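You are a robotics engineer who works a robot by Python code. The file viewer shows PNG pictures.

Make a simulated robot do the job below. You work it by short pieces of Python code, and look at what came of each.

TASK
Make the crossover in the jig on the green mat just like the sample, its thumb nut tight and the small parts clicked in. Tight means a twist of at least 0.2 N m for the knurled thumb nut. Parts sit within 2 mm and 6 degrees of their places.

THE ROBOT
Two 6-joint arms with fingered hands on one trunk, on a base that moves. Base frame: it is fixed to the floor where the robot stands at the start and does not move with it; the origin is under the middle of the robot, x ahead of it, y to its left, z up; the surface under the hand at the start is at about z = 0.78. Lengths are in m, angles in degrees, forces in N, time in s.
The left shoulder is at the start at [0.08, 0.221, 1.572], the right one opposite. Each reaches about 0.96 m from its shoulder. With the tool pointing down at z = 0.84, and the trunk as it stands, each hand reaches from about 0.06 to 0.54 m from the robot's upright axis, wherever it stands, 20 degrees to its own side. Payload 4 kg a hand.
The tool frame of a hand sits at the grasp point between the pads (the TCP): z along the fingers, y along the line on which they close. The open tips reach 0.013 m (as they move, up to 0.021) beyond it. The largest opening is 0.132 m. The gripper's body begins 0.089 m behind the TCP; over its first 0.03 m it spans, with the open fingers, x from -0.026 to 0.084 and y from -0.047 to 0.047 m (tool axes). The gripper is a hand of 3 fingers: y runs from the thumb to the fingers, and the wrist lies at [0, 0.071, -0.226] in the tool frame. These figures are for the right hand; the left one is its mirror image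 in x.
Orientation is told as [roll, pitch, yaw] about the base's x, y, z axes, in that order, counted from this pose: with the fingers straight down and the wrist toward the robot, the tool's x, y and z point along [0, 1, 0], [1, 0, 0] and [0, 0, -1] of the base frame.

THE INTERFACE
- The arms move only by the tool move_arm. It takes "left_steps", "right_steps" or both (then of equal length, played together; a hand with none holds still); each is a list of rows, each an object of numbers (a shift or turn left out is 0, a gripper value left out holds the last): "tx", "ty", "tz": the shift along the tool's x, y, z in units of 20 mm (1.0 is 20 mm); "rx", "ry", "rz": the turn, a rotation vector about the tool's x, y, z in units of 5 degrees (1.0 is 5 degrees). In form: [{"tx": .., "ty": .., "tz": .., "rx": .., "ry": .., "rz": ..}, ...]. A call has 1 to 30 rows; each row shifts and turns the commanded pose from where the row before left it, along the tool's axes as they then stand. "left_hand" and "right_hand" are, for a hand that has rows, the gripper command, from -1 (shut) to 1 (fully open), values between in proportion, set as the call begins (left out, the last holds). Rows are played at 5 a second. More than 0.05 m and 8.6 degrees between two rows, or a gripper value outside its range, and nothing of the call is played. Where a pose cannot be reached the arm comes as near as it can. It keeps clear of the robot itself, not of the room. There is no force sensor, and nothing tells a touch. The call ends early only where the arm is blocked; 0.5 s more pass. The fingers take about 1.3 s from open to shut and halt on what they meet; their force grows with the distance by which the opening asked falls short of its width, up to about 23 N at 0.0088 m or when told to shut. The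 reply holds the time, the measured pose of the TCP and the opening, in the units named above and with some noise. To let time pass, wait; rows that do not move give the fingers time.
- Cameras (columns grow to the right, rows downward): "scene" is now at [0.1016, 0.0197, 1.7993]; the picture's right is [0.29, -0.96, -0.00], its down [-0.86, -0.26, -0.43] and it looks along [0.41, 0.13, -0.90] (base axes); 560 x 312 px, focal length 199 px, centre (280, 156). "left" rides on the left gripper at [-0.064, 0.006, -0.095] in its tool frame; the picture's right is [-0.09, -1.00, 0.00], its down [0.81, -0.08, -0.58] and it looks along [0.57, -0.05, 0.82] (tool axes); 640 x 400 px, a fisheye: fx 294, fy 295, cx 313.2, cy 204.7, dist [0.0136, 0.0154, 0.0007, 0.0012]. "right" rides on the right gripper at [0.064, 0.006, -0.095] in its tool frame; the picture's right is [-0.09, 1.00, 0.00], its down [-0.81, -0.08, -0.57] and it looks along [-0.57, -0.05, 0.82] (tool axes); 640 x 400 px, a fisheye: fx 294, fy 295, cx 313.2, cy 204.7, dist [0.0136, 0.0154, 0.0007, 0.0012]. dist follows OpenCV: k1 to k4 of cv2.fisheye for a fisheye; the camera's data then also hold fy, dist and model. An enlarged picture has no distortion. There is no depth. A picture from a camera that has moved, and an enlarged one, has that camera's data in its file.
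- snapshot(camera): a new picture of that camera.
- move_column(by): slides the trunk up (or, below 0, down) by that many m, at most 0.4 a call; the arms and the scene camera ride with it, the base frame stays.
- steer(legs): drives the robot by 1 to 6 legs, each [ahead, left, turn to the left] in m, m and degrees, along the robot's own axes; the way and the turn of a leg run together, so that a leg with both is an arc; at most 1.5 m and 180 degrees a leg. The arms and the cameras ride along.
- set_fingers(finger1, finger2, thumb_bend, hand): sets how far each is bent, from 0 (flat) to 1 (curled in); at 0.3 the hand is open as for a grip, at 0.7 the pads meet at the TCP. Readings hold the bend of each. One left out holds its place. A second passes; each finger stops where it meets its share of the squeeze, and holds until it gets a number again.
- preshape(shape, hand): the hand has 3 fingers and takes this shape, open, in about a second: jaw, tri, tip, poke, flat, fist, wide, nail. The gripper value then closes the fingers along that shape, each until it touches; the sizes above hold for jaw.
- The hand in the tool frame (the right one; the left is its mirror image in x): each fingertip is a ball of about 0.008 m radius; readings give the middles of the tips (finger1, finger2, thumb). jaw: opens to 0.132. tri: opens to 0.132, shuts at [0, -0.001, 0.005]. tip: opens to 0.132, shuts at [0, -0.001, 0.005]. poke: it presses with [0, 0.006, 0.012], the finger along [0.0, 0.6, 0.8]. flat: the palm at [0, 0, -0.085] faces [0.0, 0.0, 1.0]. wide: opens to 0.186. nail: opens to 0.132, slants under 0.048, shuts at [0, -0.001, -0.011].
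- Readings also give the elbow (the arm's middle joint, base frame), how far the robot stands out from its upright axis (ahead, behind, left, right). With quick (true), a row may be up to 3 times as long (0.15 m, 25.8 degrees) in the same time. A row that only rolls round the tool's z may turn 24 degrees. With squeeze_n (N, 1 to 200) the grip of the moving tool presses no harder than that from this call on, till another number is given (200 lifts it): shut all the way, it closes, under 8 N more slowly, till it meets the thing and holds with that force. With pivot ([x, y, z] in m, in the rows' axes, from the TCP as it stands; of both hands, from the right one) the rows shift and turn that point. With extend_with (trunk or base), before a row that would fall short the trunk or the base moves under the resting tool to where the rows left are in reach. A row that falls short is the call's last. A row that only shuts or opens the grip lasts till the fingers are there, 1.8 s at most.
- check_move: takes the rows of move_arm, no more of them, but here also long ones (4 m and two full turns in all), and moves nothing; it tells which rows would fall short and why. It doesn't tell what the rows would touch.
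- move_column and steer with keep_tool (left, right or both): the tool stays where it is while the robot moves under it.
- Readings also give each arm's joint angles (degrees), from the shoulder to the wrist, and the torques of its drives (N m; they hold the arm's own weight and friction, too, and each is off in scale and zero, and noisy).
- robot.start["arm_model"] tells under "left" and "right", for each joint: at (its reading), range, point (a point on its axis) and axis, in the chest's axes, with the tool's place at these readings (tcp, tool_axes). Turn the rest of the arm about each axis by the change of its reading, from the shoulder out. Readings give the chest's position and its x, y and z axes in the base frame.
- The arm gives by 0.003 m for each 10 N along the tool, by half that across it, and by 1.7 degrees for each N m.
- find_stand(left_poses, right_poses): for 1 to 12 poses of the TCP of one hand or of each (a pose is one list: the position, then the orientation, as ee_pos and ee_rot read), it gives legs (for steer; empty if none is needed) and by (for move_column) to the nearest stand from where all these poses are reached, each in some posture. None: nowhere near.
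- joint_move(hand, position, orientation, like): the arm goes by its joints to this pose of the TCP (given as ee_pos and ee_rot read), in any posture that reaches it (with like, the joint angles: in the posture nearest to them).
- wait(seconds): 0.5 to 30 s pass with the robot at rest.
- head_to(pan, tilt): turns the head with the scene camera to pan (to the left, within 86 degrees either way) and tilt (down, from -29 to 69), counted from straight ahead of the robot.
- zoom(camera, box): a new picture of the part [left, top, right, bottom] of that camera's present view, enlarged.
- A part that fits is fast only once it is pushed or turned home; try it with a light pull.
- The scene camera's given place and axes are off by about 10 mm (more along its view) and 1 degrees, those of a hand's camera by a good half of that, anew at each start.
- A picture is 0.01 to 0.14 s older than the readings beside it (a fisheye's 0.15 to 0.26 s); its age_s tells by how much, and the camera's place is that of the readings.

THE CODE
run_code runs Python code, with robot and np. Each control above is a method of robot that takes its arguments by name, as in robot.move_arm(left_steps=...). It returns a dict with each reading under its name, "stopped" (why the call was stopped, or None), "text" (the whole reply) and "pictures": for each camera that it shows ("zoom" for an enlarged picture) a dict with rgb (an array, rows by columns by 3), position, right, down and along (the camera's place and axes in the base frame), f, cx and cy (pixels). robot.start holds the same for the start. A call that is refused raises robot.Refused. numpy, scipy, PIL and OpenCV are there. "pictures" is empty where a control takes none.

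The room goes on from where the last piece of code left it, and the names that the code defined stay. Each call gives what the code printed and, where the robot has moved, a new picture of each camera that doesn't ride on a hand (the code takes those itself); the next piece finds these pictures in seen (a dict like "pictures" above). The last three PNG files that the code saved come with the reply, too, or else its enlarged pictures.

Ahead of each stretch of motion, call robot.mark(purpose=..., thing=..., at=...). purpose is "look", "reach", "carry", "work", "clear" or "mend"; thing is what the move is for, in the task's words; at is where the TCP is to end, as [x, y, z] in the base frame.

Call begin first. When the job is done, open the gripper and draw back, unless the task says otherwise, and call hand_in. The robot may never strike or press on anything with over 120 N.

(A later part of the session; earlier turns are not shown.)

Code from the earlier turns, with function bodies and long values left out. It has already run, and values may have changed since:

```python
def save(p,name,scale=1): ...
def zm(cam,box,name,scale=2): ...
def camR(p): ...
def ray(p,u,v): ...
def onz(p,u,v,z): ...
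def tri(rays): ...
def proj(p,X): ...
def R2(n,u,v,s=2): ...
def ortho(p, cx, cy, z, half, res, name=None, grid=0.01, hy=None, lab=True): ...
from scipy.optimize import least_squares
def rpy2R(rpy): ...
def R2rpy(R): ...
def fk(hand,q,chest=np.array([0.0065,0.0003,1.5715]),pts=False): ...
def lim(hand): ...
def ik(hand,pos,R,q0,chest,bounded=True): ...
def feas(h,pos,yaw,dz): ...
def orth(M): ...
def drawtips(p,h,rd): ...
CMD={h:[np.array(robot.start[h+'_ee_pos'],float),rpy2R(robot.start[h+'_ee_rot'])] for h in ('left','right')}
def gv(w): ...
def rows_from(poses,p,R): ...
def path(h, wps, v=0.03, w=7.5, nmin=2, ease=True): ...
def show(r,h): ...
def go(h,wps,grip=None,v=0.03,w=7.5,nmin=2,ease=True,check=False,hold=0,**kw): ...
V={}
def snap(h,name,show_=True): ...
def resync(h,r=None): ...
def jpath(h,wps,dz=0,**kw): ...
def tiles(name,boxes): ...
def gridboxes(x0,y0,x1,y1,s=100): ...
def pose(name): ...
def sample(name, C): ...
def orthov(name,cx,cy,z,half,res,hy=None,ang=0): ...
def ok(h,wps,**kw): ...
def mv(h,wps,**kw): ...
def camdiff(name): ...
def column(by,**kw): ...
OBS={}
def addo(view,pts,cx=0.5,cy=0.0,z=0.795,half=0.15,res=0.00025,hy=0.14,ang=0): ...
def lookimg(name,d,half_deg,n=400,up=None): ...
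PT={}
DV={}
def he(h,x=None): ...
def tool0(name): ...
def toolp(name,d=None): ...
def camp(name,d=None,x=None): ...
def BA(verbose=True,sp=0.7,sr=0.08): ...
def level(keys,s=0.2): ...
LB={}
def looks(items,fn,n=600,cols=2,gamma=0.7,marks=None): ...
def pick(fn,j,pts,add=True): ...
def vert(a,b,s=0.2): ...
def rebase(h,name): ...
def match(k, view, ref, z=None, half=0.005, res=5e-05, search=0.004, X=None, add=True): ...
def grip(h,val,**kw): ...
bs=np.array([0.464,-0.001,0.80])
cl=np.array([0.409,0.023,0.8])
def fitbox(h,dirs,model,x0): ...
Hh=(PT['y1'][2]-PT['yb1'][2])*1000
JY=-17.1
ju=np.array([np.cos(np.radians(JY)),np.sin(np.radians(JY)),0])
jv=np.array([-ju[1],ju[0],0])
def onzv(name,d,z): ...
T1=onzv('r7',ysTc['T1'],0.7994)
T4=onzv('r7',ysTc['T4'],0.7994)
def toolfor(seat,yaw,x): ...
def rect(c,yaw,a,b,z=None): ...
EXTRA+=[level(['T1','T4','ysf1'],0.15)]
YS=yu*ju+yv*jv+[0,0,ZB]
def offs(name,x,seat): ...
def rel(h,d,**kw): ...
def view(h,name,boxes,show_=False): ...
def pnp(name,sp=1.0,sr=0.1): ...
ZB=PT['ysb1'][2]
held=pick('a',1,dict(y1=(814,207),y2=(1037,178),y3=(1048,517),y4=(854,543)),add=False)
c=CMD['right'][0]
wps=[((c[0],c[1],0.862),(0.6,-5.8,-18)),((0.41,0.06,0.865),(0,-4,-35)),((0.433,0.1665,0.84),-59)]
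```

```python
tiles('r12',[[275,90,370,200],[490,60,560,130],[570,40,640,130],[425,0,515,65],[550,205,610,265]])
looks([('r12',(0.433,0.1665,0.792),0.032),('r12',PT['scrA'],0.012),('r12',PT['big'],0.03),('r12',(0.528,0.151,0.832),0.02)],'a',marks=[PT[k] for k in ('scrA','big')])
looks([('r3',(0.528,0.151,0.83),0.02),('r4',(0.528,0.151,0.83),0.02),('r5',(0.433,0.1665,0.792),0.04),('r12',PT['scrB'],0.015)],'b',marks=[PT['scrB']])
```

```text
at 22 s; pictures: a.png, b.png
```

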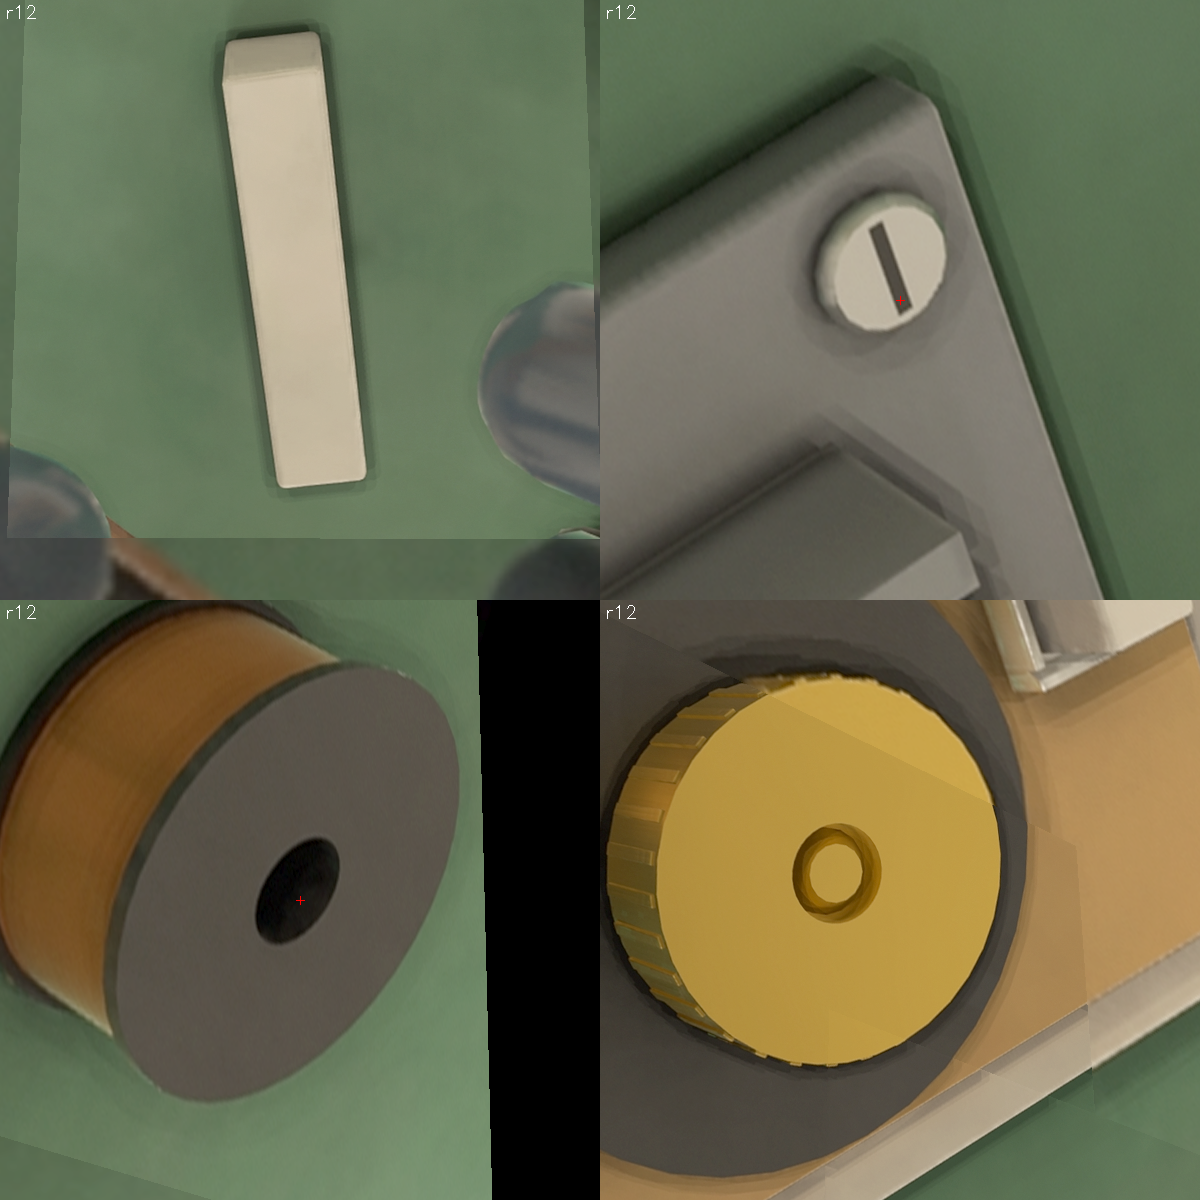

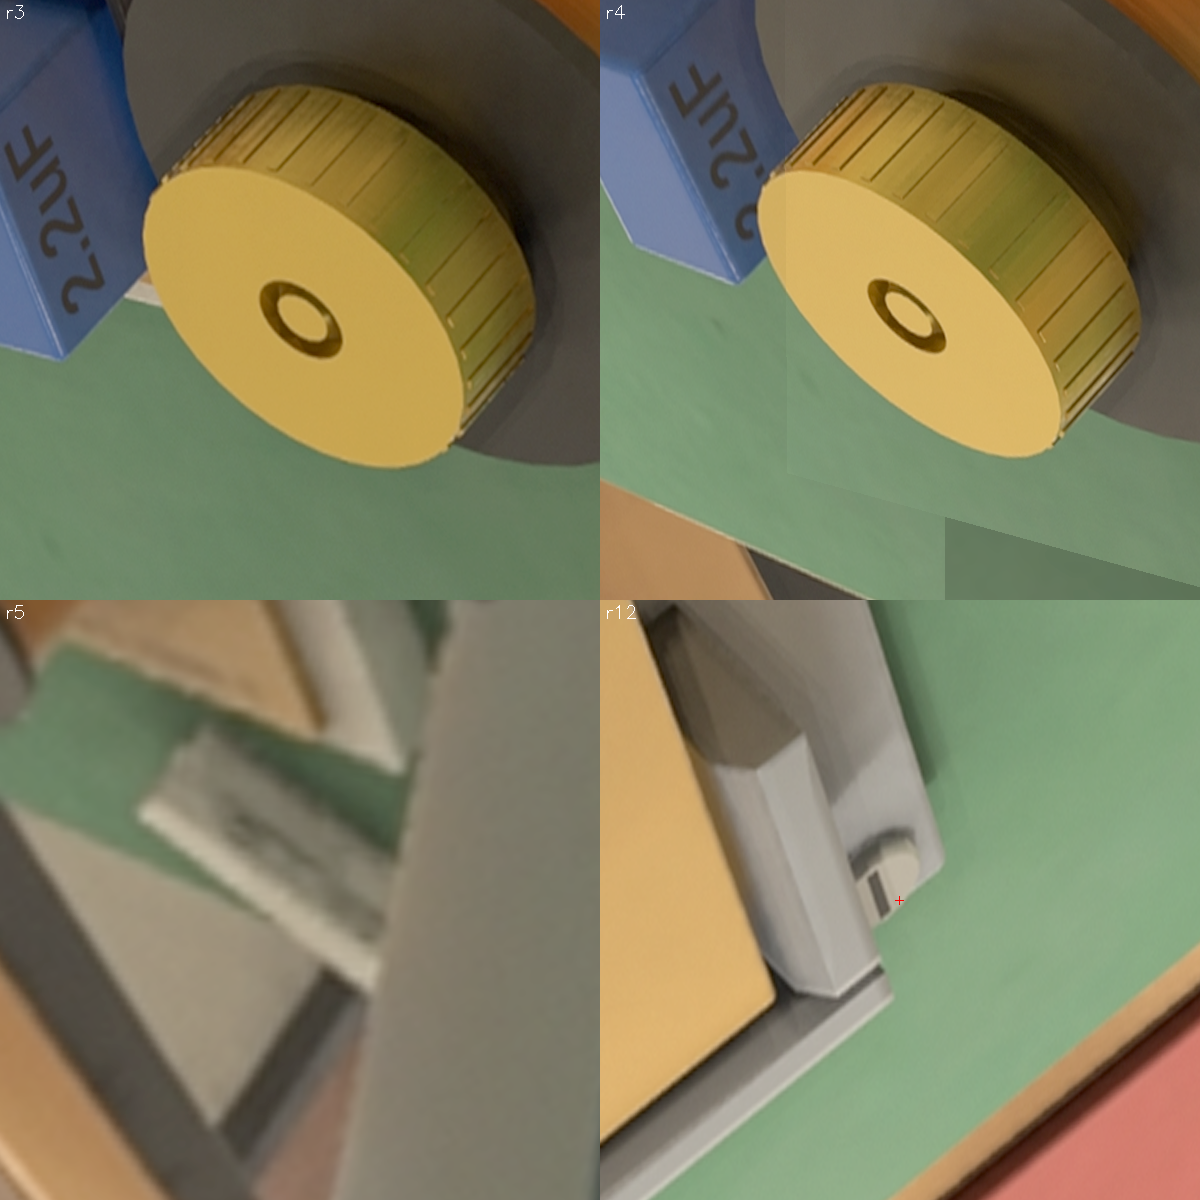

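```python
pick('a',1,dict(scrA=(890,268))); pick('a',2,dict(big=(297,890))); pick('a',3,dict(snut=(836,873)))
pick('b',0,dict(snut=(301,318))); pick('b',1,dict(snut=(907,315))); pick('b',3,dict(scrB=(879,894)))
rs=pick('a',0,dict(b1=(226,41),b2=(320,30),t1=(222,81),t2=(323,68),t3=(367,479),t4=(278,490)),add=False)
rsc={k:pose('r12')[1].T@v[1] for k,v in rs.items()}
BA(False,sp=1.0); print(DV['r12'],PT['snut'],PT['big'],PT['yb1'],PT['ysb1'],PT['scrA'])
ZM=PT['yb1'][2]
def boxmodel(L,W,H): return {'t1':np.array([L/2,-W/2,-H]),'t2':np.array([L/2,W/2,-H]),'t3':np.array([-L/2,W/2,-H]),'t4':np.array([-L/2,-W/2,-H]),'b1':np.array([L/2,-W/2,0]),'b2':np.array([L/2,W/2,0]),'b3':np.array([-L/2,W/2,0]),'b4':np.array([-L/2,-W/2,0])}
def boxonmat(obs,x0,flip=1):
    def f(x):
        m=boxmodel(*x[3:]); R=rpy2R([0,0,x[2]]); out=[]
        for name,dirs in obs.items():
            o,Rc=pose(name)
            for k,d in dirs.items():
                c=Rc.T@(np.array([x[0]/1000,x[1]/1000,ZM])+R@m[k]*1e-3-o); out.append((c-d*np.linalg.norm(c))*1000)
        return np.concatenate(out)
    s=least_squares(f,x0); print('box',np.round(s.x,2),'rms',np.sqrt((s.fun**2).mean()).round(3)); return s.x
rb=boxonmat({'r12':rsc},[433,166,-59,48,10,14])
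```

```text
HE right [ 3.86 -1.86 -0.95 -0.19 -0.69 -0.13] [0.56 0.52 0.74 0.12 0.12 0.14]
HE left [-0. -0.  0.  0. -0.  0.] [5.  5.  5.  0.6 0.6 0.6]
[ 0.5167 -1.0538  0.0259 -0.003  -0.0002  0.0634] [0.5263 0.1541 0.8287] [0.5703 0.0239 0.8021] [ 0.5995 -0.0518  0.7802] [ 0.4135 -0.0169  0.7936] [0.5219 0.0778 0.7851]
box [434.4  167.37 -57.22  47.56  10.01  14.08] rms 0.051
at 22 s; pictures: none, as the robot has not moved
```

```python
rebase('right','r12')
r=mv('right',[((rb[0]/1000,rb[1]/1000,ZM+0.0105+0.0045),(0,-3,rb[2]))],grip=gv(0.024),v=0.016)
view('right','r13',[[270,120,375,200],[270,180,375,280],[510,60,600,160]],False)
def boxlines(c,R,L,W,H):
    m=boxmodel(L,W,H); P={k:np.array(c)+R@v*1e-3 for k,v in m.items()}
    return [np.array([P[k] for k in ('t1','t2','t3','t4','t1','b1','b2','t2')])]
rc=np.array([rb[0]/1000,rb[1]/1000,ZM])
looks([('r13',rc+[0,0,0.01],0.034)],'a',n=1000,cols=1,marks=boxlines(rc,rpy2R([0,0,rb[2]]),*rb[3:]))
```

```text
rebase by mm [-0.8  0.7 -0.7] rpy [ -0.29  -0.31 -58.9 ]
right t 23.2 stop None pos [0.4349, 0.169, 0.7957] rot [0.1, -2.6, -57.3] open 0.0241 err mm [0.5 1.6 0.5] chest 1.5219
   q [-41.3, 31.8, 0.0, 29.5, 42.6, -62.3, 77.7] tau [0.17, 15.71, -0.75, 7.37, 0.43, -0.04, -0.19] tips [[0.0128, 0.0199, 0.0047], [-0.012, 0.02, 0.0057], [0.0009, -0.0213, 0.0038]]
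at 23 s; pictures: scene, a.png
```

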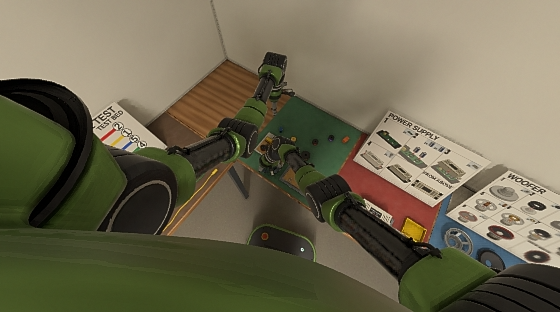

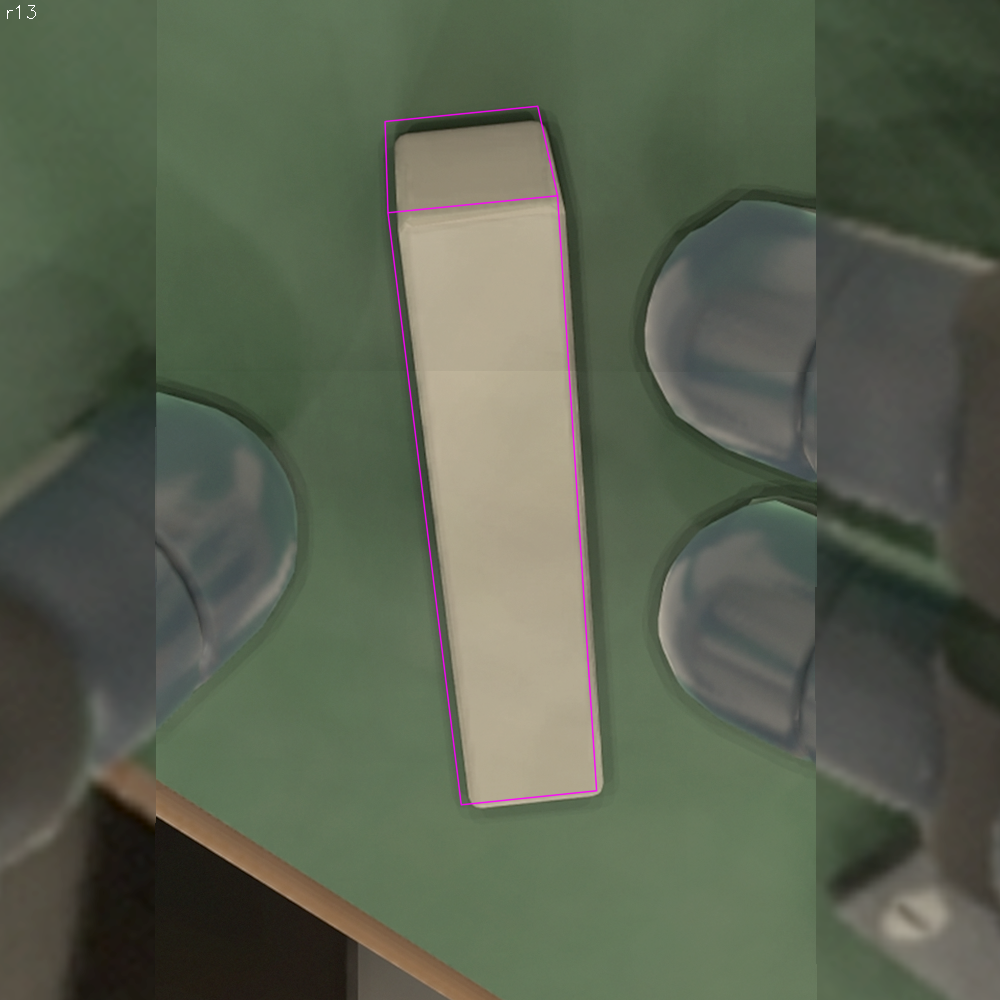

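```python
def dirs(fn,j,pts):
    name,back,ox,oy=LB[fn,j]; return {k:back(u-ox,v-oy) for k,(u,v) in pts.items()}
dd=dirs('a',0,dict(b1=(394,136),b2=(545,119),t1=(398,223),t2=(566,205),t3=(604,796),t4=(470,809)))
mr=boxmodel(*rb[3:])
xr=fitbox('right',dd,mr,np.array([0,0,15,3,0,0.]))
if abs(xr[0])<1.5 and abs(xr[1])<1.8 and 13.5<xr[2]<16.5:
    r=grip('right',-1.0,squeeze_n=14)
    view('right','r14',[[270,120,375,200],[270,180,375,280]],False)
    looks([('r14',rc+[0,0,0.01],0.034)],'a',n=1000,cols=1)
```

```text
fit [-2.16  1.28 16.3   2.67 -0.86 -0.34] rms 0.034
at 23 s; pictures: none, as the robot has not moved
```

```python
tiles('r13',[[470,0,570,70],[380,240,430,290],[590,90,640,170]])
looks([('r13',PT['scrA'],0.012),('r13',PT['big'],0.03),('r13',PT['snut'],0.02),('r13',PT['scrC']+PT['scrA']-PT['scrB'],0.012),('r2',PT['scrC']+PT['scrA']-PT['scrB'],0.012),('r12',PT['scrC']+PT['scrA']-PT['scrB'],0.012)],'b',n=450,cols=3,marks=[PT[k] for k in ('scrA','big','snut')]+[PT['scrC']+PT['scrA']-PT['scrB']])
save(V['r13'],'r13.png',1.6)
```

```text
at 23 s; pictures: b.png, r13.png
```

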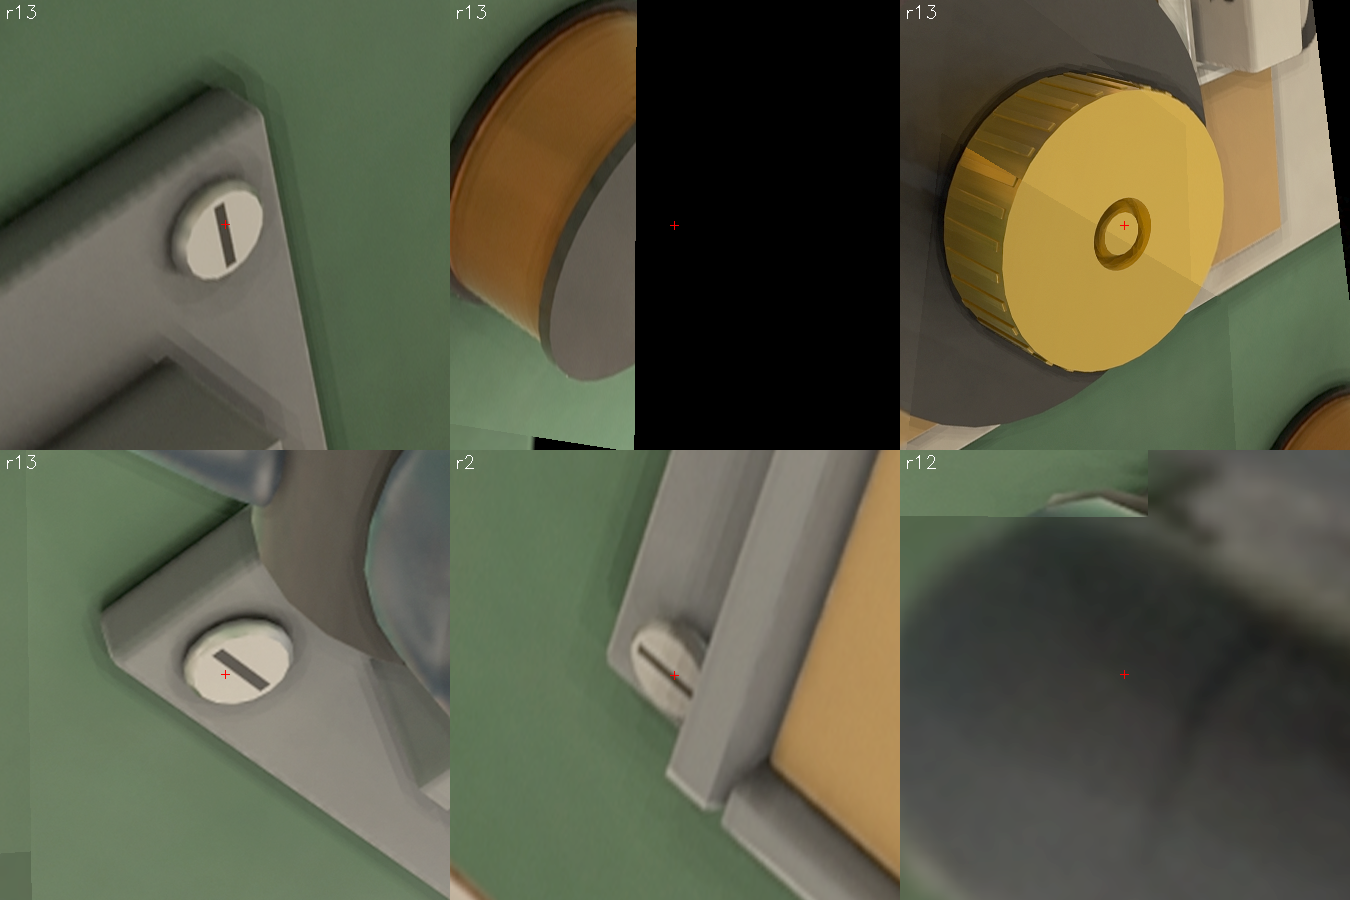

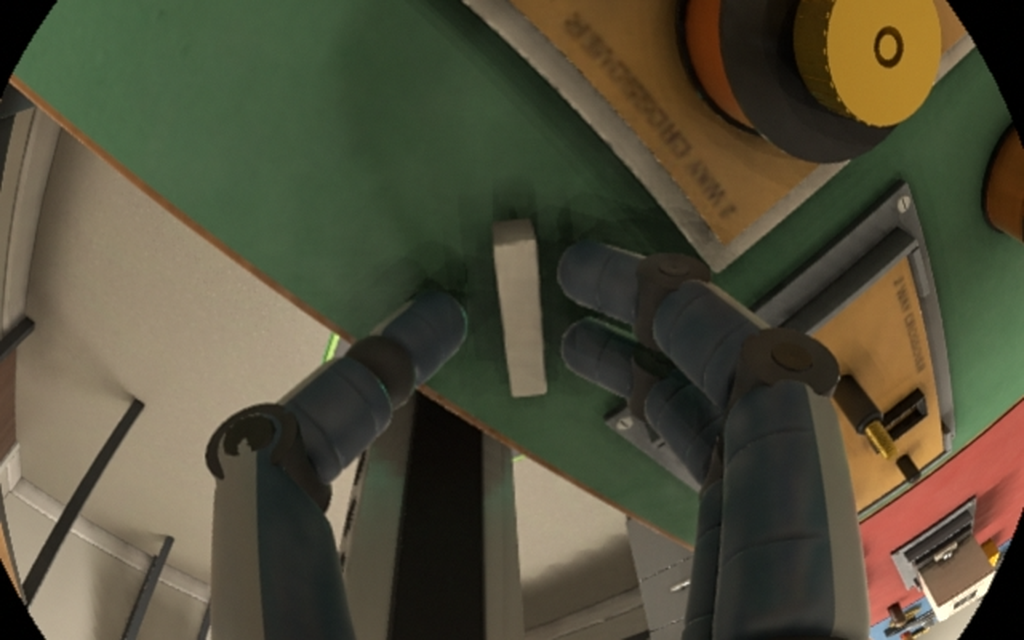

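```python
pick('b',0,dict(scrA=(226,235))); pick('b',2,dict(snut=(1122,234))); pick('b',3,dict(scrD=(241,670))); pick('b',4,dict(scrD=(667,672)))
for k in rsc: OBS['r12']['R'+k]=rsc[k]; OBS['r13']['R'+k]=dd[k]
EXTRA+=[level(['Rt1','Rt2','Rt3','Rt4']),level(['Rb1','Rb2','yb1','yb2'],0.3),vert('Rt1','Rb1'),vert('Rt2','Rb2')]
BA(False,sp=1.0)
t,R=toolp('r13'); print(t,(t-CMD['right'][0])*1000,DV['r13'])
for k in rsc: print(k,PT['R'+k],R.T@(PT['R'+k]-t)*1000)
```

```text
HE right [ 3.8  -1.97 -0.9  -0.18 -0.64 -0.14] [0.55 0.49 0.74 0.11 0.11 0.12]
HE left [-0. -0.  0. -0. -0. -0.] [5.  5.  5.  0.6 0.6 0.6]
[0.4343 0.1699 0.7955] [-0.1414  2.5193  0.3257] [ 1.3297 -0.5024  0.6734  0.0007  0.0024 -0.032 ]
b1 [0.4512 0.1844 0.7801] [22.0219 -3.8198 15.224 ]
b2 [0.4567 0.176  0.7801] [22.168   6.1809 15.683 ]
t1 [0.4511 0.1844 0.7936] [22.0149 -3.2407  1.7366]
t2 [0.4566 0.176  0.7937] [22.1758  6.7729  2.1622]
t3 [0.4165 0.1501 0.7937] [-25.6404   7.0654   2.0723]
t4 [0.411  0.1585 0.7936] [-25.7901  -2.9469   1.6835]
at 23 s; pictures: none, as the robot has not moved
```

```python
r=rel('right',R@np.array([-0.0018,0.0014,0.0007]),nmin=1,ease=False)
r=grip('right',-1.0,squeeze_n=14)
view('right','r14',[[270,120,375,200],[270,180,375,280]],False)
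looks([('r14',rc+[0,0,0.01],0.034)],'a',n=1000,cols=1)
```

```text
right t 23.6 stop None pos [0.4356, 0.168, 0.7967] rot [0.2, -2.5, -57.4] open 0.0246 err mm [2.  2.8 2.2] chest 1.522
   q [-41.2, 31.3, 0.0, 30.5, 42.6, -62.6, 77.8] tau [1.29, 12.74, -0.56, 6.43, -0.02, -0.53, 0.03] tips [[0.0128, 0.0199, 0.0047], [-0.012, 0.02, 0.0057], [0.0009, -0.0213, 0.0038]]
right t 25.2 stop None pos [0.4353, 0.1671, 0.7948] rot [0.1, -2.5, -57.4] open 0.0068 err mm [1.7 1.9 0.3] chest 1.5219
   q [-41.1, 31.2, 0.0, 30.5, 42.5, -62.7, 77.8] tau [-0.3, 14.33, -0.51, 7.69, 0.11, -0.1, -0.13] tips [[0.012, 0.0092, 0.0048], [-0.0125, 0.0098, 0.0061], [0.0, -0.0121, 0.0039]]
at 25 s; pictures: scene, a.png
```

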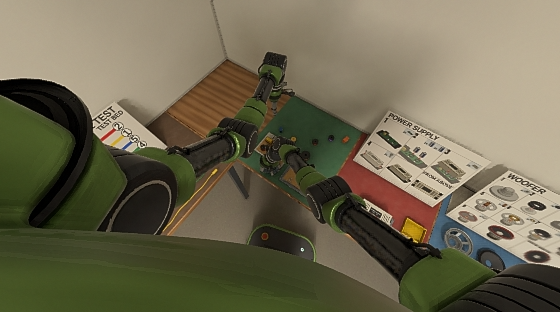

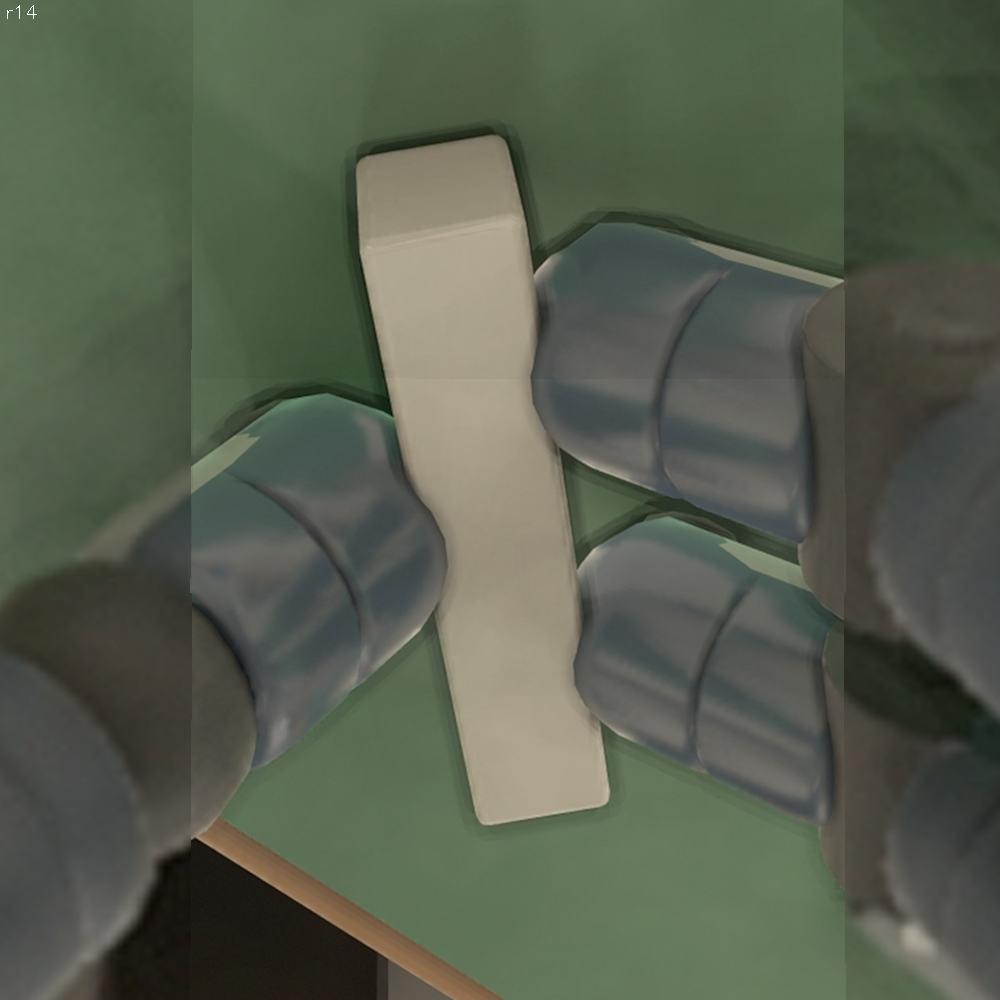

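```python
mr=boxmodel(47.8,10.0,13.6)
xr=fitbox('right',dirs('a',0,dict(b1=(355,158),b2=(503,132),t1=(361,250),t2=(525,219),t3=(611,804),t4=(480,828))),mr,xr)
cu=np.mean([PT[k]@ju for k in ('cR1','cR2','cR3','cR4')]); cv_=np.mean([PT[k]@jv for k in ('cR2','cR3')])+0.0024+0.0239
RS=cu*ju+cv_*jv+[0,0,ZB]; print(RS)
t,e=toolfor(RS,JY,xr); print(t,e)
c=CMD['right'][0]
wps=[((c[0],c[1],0.838),(0,-3,-56)),((0.408,0.09,0.84),(0,-3,-28)),(t+[0,0,0.016],e)]
jpath('right',wps)
robot.mark(purpose='carry',thing='white resistor',at=list(t))
r=mv('right',wps,hold=1)
view('right','r15',[[270,100,375,200],[270,180,375,280]],True);
```

```text
fit [-1.16 -2.16 13.71  5.05  0.15 -3.32] rms 0.056
[0.4112 0.0392 0.7936]
[0.4125 0.04   0.8074] [ -0.0024  -5.0485 -20.4202]
[0.434 0.165 0.808] [ -0.  -3. -57.] [-41.  28.  39.  40. -67.  82.] 0.0 margin 37
[0.431 0.157 0.832] [  0.  -3. -53.] [-41.  24.  49.  39. -75.  83.] 0.0 margin 40
[0.425 0.14  0.838] [ -0.  -3. -47.] [-39.  22.  54.  38. -82.  79.] 0.0 margin 33
[0.419 0.122 0.839] [ -0.  -3. -40.] [-38.  20.  58.  36. -87.  73.] 0.0 margin 28
[0.414 0.102 0.839] [ -0.  -3. -33.] [-37.  18.  60.  35. -92.  68.] 0.0 margin 23
[0.41  0.078 0.835] [ -0.  -4. -27.] [-36.  16.  63.  32. -97.  61.] 0.0 margin 18
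[0.411 0.053 0.828] [ -0.  -5. -22.] [-34.  14.  64.  29. -99.  55.] 0.0 margin 16
[0.413 0.04  0.823] [ -0.  -5. -20.] [ -33.   13.   65.   28. -100.   52.] 0.0 margin 15
right t 27.4 stop None pos [0.4127, 0.0411, 0.8218] rot [0.1, -4.8, -20.6] open 0.0067 err mm [ 0.2  1.1 -1.6] chest 1.5215
   q [-32.6, 13.3, 0.0, 64.3, 27.9, -99.1, 52.3] tau [-0.07, 11.77, -0.39, 8.7, 0.34, -0.3, -0.14] tips [[0.012, 0.0092, 0.0048], [-0.0125, 0.0098, 0.0061], [0.0, -0.0121, 0.0039]]
at 27 s; pictures: scene, r15.png
```

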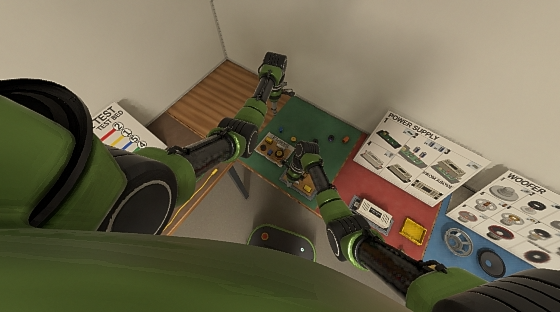

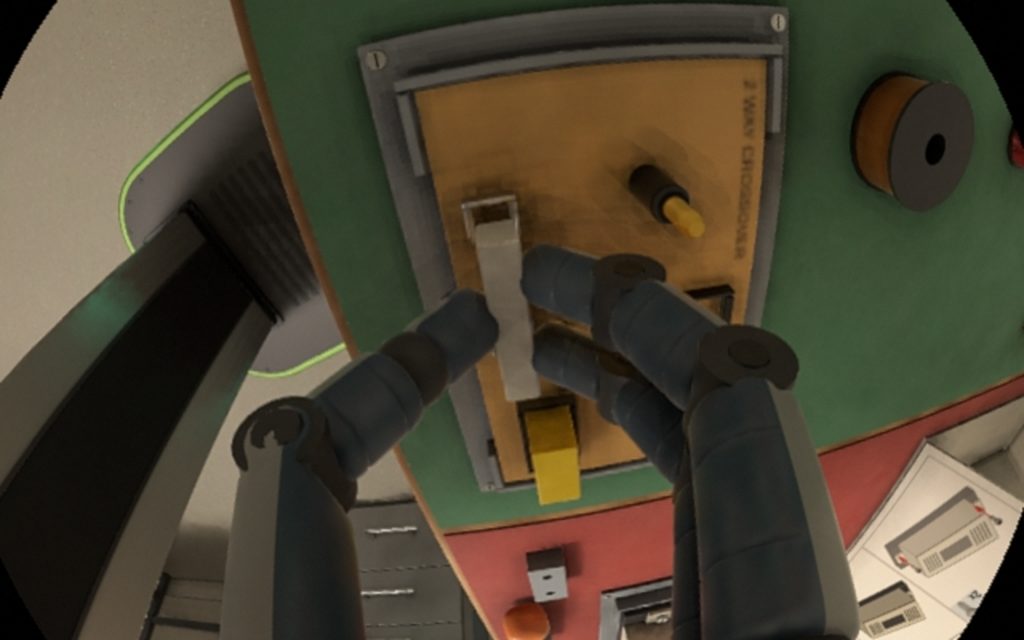

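```python
tiles('r15',[[205,10,275,75],[445,0,510,60],[380,90,460,160],[550,60,615,125],[305,240,380,320]])
cL=RS+0.02*jv+[0,0,0.005]
looks([('r15',cL,0.015),('r15',toolp('r15')[0]+[0,0,-0.004],0.032),('r15',PT['stud']-[0,0,0.015],0.022),('r15',PT['big'],0.03)],'a',marks=[PT[k] for k in ('big','stud')])
looks([('r15',PT['scrA'],0.014),('r15',PT['scrD'],0.014),('r15',YS+[0,0,0.012],0.025),('r2',cL,0.015),('r4',cL,0.015),('r4',PT['stud']-[0,0,0.015],0.026)],'b',n=450,cols=3,marks=[PT[k] for k in ('scrA','scrD','T1','T4')])
```

```text
at 27 s; pictures: a.png, b.png
```

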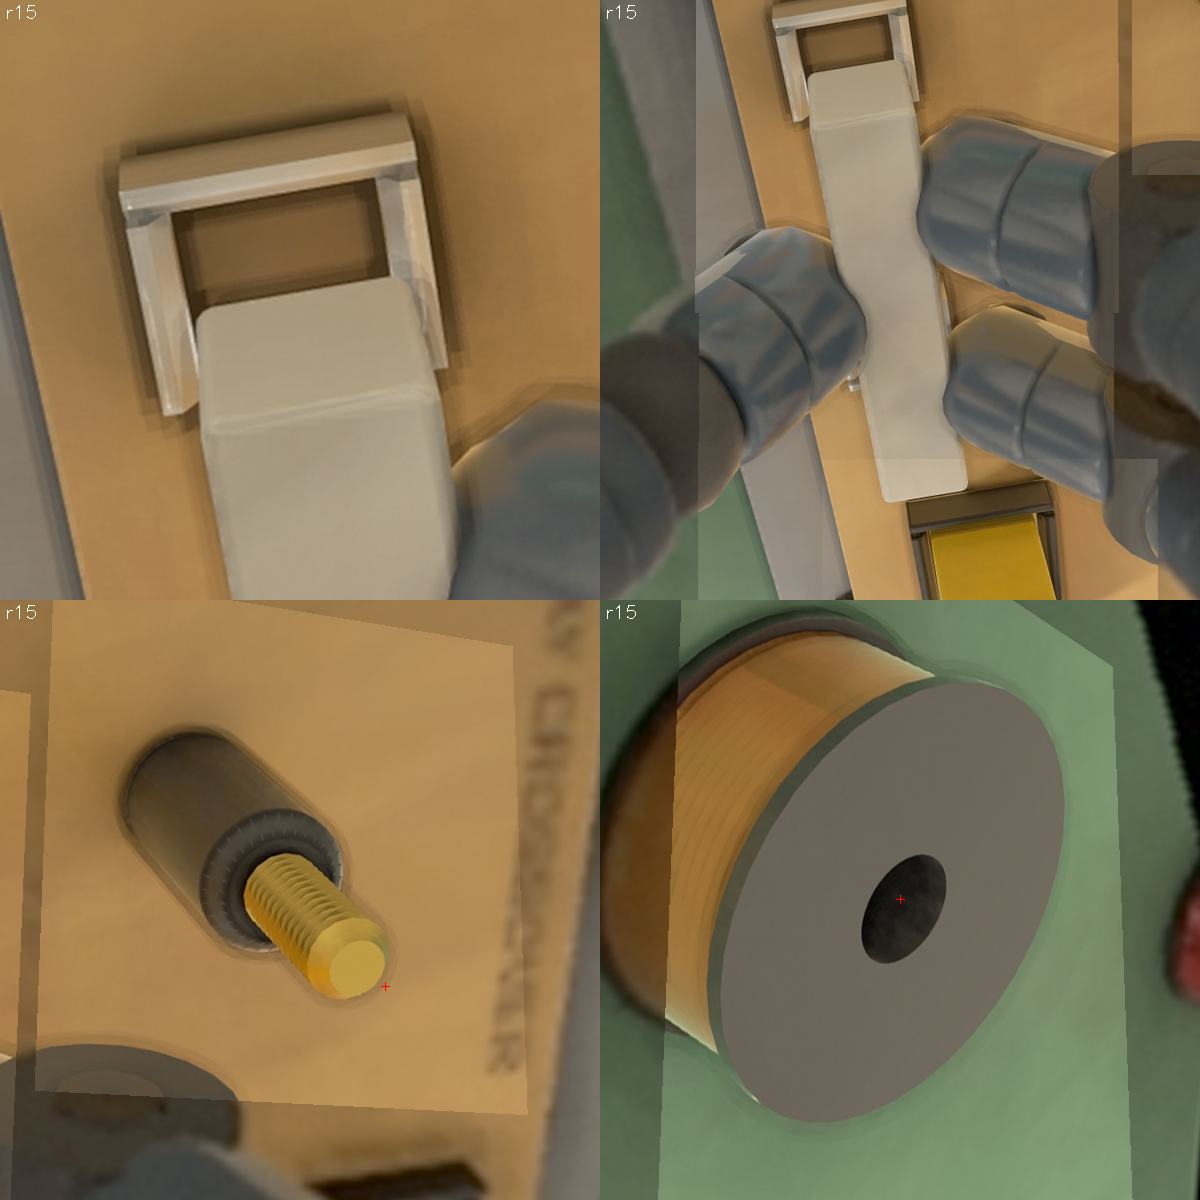

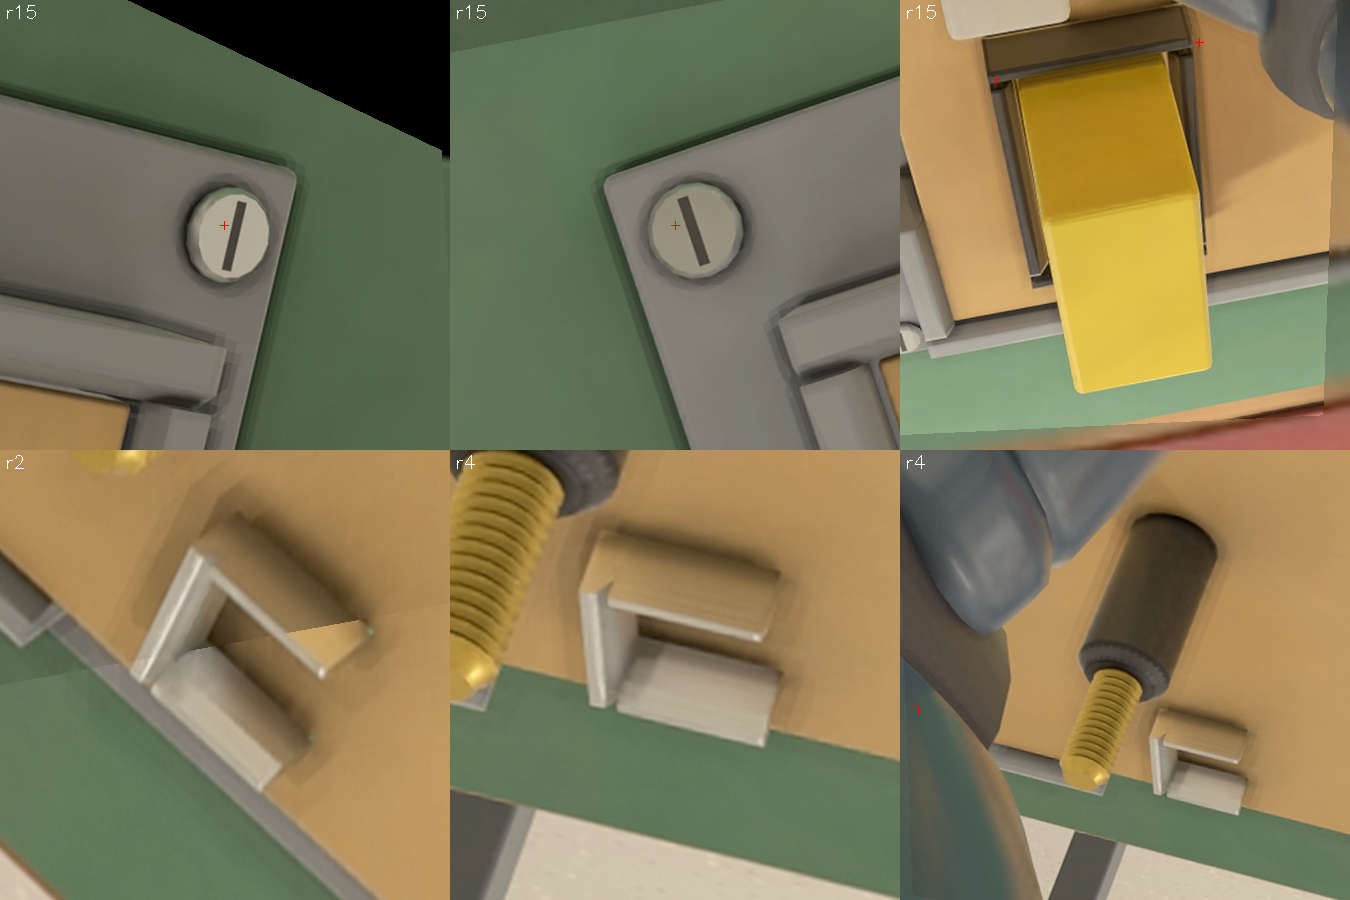

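```python
pick('b',0,dict(scrA=(234,236))); pick('b',1,dict(scrD=(694,231))); pick('a',3,dict(big=(904,908)))
pick('a',2,dict(stud=(357,965))); pick('b',5,dict(stud=(1083,776)))
cl_=dirs('a',0,dict(cL2=(415,141),cL3=(119,195),cL1=(447,366),cL4=(164,415))); cl_.update(dirs('b',2,dict(T1=(1191,41),T4=(988,76))))
hd=dirs('a',1,dict(b1=(807,74),b2=(903,58),t1=(810,130),t2=(917,110),t3=(968,490),t4=(886,503)))
BA(False,sp=1.0); ZB=PT['ysb1'][2]; ZT=PT['T1'][2]; print(ZB,ZT,PT['stud'],PT['stud']@ju,PT['stud']@jv)
Q={k:onzv('r15',d,ZT) for k,d in cl_.items()}
for k,P in Q.items(): print(k,round(P@ju*1000,2),round(P@jv*1000,2))
for k in ('T1','T4','cR1','cR2','cR3','cR4'): print('old',k,round(PT[k]@ju*1000,2),round(PT[k]@jv*1000,2))
xr=fitbox('right',hd,mr,xr)
RS=np.mean([Q[k]@ju for k in ('cL1','cL2','cL3','cL4')])*ju+(np.mean([Q[k]@jv for k in ('cL2','cL3')])-0.0263)*jv+[0,0,ZB]
d,e=offs('r15',xr,RS)
```

```text
HE right [ 3.92 -2.01 -1.08 -0.16 -0.64 -0.14] [0.53 0.48 0.72 0.11 0.11 0.12]
HE left [-0.  0.  0. -0.  0.  0.] [5.  5.  5.  0.6 0.6 0.6]
0.7934354369547223 0.7985342472120556 [0.4612 0.0486 0.8267] 0.4265523421939209 0.18204692952979712
cL2 387.78 186.28
cL3 373.04 186.23
cL1 387.6 174.08
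cL4 373.01 174.16
T1 398.7 106.39
T4 377.17 106.83
old T1 400.28 105.41
old T4 378.62 105.56
old cR1 389.01 144.6
old cR2 388.88 132.24
old cR3 374.13 132.25
old cR4 374.17 144.65
fit [-1.07 -1.73 13.46  4.69 -0.83 -3.14] rms 0.075
offset u,v,z mm [ 0.57 -0.33 15.32] rpy [ -0.84  -0.11 -17.48]
at 27 s; pictures: none, as the robot has not moved
```

```python
rebase('right','r15')
t,e=toolfor(RS,JY,xr)
r=mv('right',[(t+[0,0,0.0075],e)],v=0.004,w=2,hold=1)
view('right','r16',[[270,100,375,200],[270,180,375,280],[205,10,275,85],[445,5,520,70],[560,65,625,135],[305,245,385,335]])
looks([('r16',cL,0.015),('r16',toolp('r16')[0]+[0,0,-0.004],0.032),('r16',PT['scrA'],0.014),('r16',PT['scrD'],0.014)],'a',marks=[PT[k] for k in ('scrA','scrD')]+list(Q.values()))
```

```text
rebase by mm [-0.6  1.3 -1.1] rpy [  0.12  -4.83 -20.59]
right t 28.3 stop None pos [0.4127, 0.0415, 0.8158] rot [0.8, -4.8, -20.1] open 0.0066 err mm [ 1.2 -0.1  1.3] chest 1.5215
   q [-32.5, 13.5, 0.0, 62.7, 28.0, -97.8, 50.8] tau [-0.54, 11.43, -0.52, 8.68, 0.43, -0.27, -0.16] tips [[0.012, 0.0092, 0.0048], [-0.0125, 0.0098, 0.0061], [0.0, -0.0121, 0.0039]]
at 28 s; pictures: scene, a.png
```

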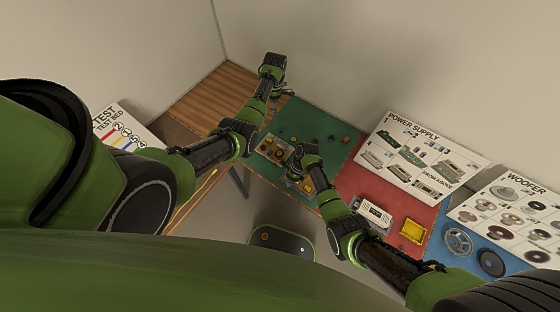

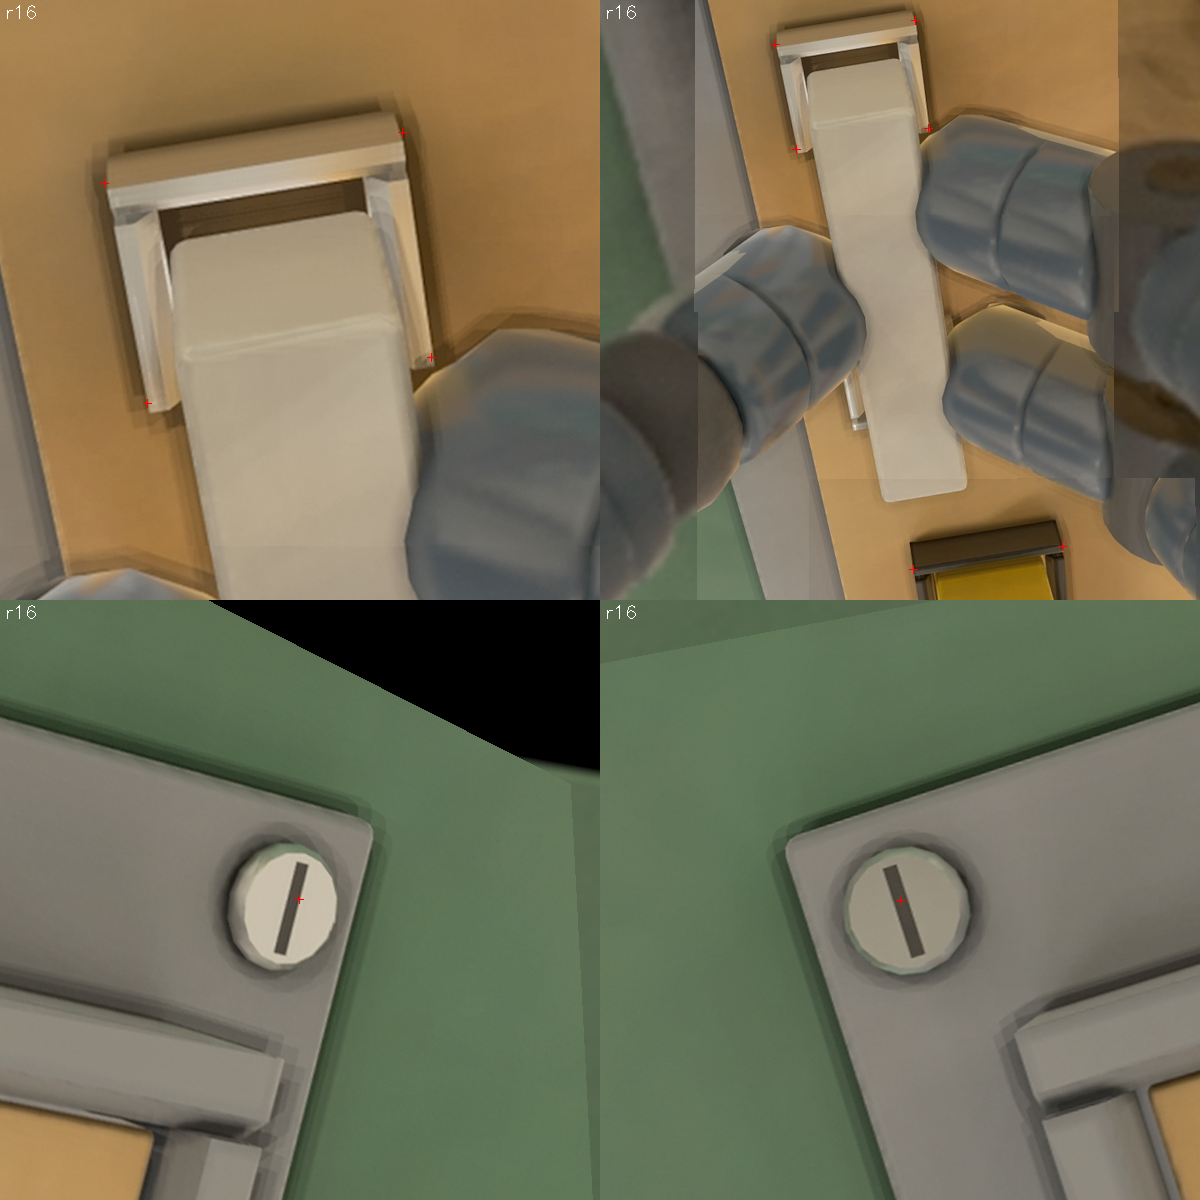

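```python
for k,P in Q.items(): PT['n'+k]=P
pick('a',0,dict(ncL2=(404,140),ncL3=(108,191),ncL1=(434,364),ncL4=(152,410)))
pick('a',1,dict(nT1=(1062,546),nT4=(914,570)))
pick('a',2,dict(scrA=(291,908))); pick('a',3,dict(scrD=(904,912)))
pnp('r16'); d,e=offs('r16',xr,RS); OBS.pop('r16')
if np.hypot(d[0],d[1])<0.001:
    robot.mark(purpose='work',thing='white resistor',at=list(t))
    r=rel('right',[-0.7*d[0],-0.7*d[1],-d[2]-0.005],v=0.003,hold=1)
    view('right','r17',[[270,100,375,200],[270,180,375,280],[205,10,275,85],[445,5,525,80],[305,245,385,345]])
    looks([('r17',cL,0.015),('r17',toolp('r17')[0]+[0,0,-0.004],0.036),('r17',PT['scrA'],0.014),('r17',PT['scrD'],0.014)],'a',marks=[PT[k] for k in ('scrA','scrD')]+list(Q.values()))
```

```text
r16 pnp [ 0.51  0.74  0.5  -0.03 -0.04 -0.03] rms 0.34 tcp [0.412  0.0421 0.8156] vs cmd mm [0.5  0.43 1.07]
offset u,v,z mm [0.36 0.51 8.57] rpy [ -0.2   -0.03 -17.07]
right t 29.8 stop None pos [0.4118, 0.0412, 0.808] rot [1.2, -4.8, -20.1] open 0.0066 err mm [ 0.7 -0.2  7.1] chest 1.5219
   q [-32.4, 14.2, 0.0, 60.3, 28.0, -96.1, 49.6] tau [0.14, 8.61, -0.53, 5.14, 0.19, 0.94, -0.55] tips [[0.0115, 0.0079, 0.0034], [-0.0125, 0.0098, 0.0061], [0.0, -0.0121, 0.0039]]
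at 30 s; pictures: scene, a.png
```

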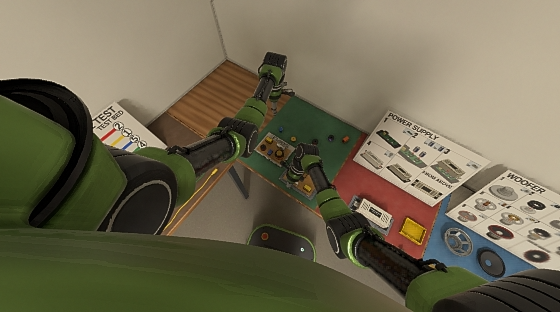

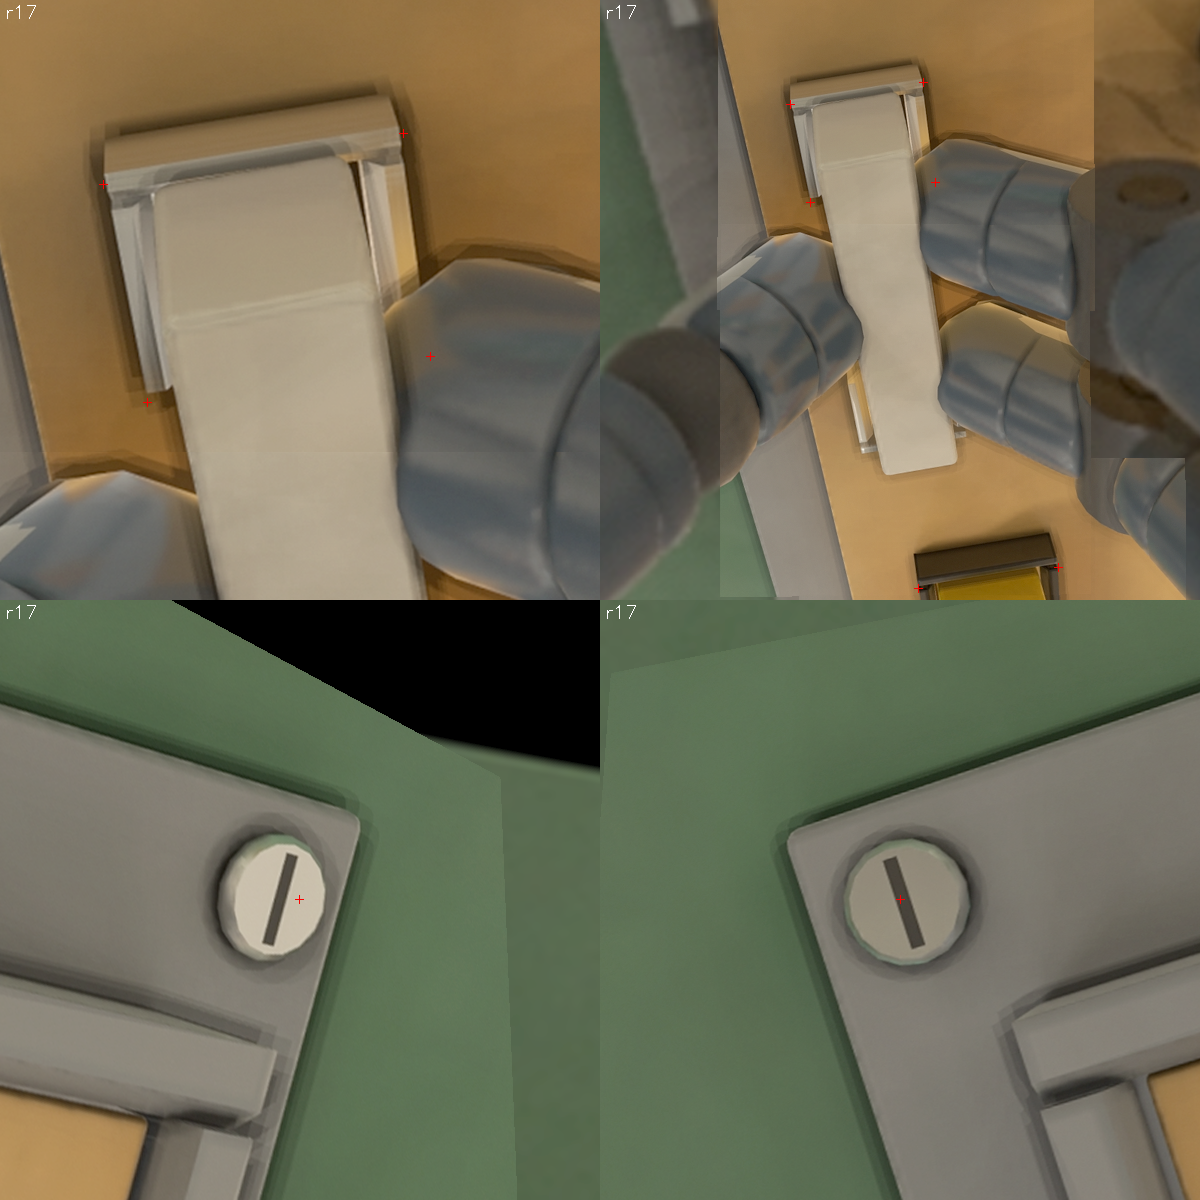

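```python
pick('a',0,dict(ncL2=(400,128),ncL3=(105,177),ncL4=(148,394)))
pick('a',1,dict(nT1=(1056,560),nT4=(917,581)))
pick('a',2,dict(scrA=(280,899))); pick('a',3,dict(scrD=(904,902)))
hd=dirs('a',1,dict(t1=(817,167),t2=(912,150),t3=(957,464),t4=(885,476)))
pnp('r17'); OBS.pop('r17')
for k,d in hd.items():
    P=onzv('r17',d,ZB+0.0136)-RS; print(k,round(P@ju*1000,2),round(P@jv*1000,2))
x2=fitbox('right',hd,mr,xr); offs('r17',x2,RS); offs('r17',xr,RS)
```

```text
r17 pnp [-0.7  -0.53 -0.71 -0.08  0.01  0.01] rms 0.35 tcp [0.412  0.0418 0.8071] vs cmd mm [0.85 0.48 6.19]
t1 -5.31 21.92
t2 4.87 22.06
t3 4.94 -22.8
t4 -4.53 -22.8
fit [-2.16 -2.2  14.67  4.75  3.05 -3.38] rms 0.06
offset u,v,z mm [ 0.01 -0.65 -1.15] rpy [  4.08  -0.16 -16.62]
offset u,v,z mm [0.44 0.4  0.12] rpy [  0.22  -0.09 -17.02]
at 30 s; pictures: none, as the robot has not moved
```

```python
tiles('r17',[[285,125,340,180],[300,215,355,270]])
looks([('r17',cL+[0,0,0.003],0.010),('r17',RS-0.022*jv+[0,0,0.01],0.010),('r16',cL+[0,0,0.008],0.010),('r16',RS-0.022*jv+[0,0,0.018],0.010)],'a',gamma=1.0)
view('left','l1',[],True);
```

```text
at 30 s; pictures: a.png, l1.png
```

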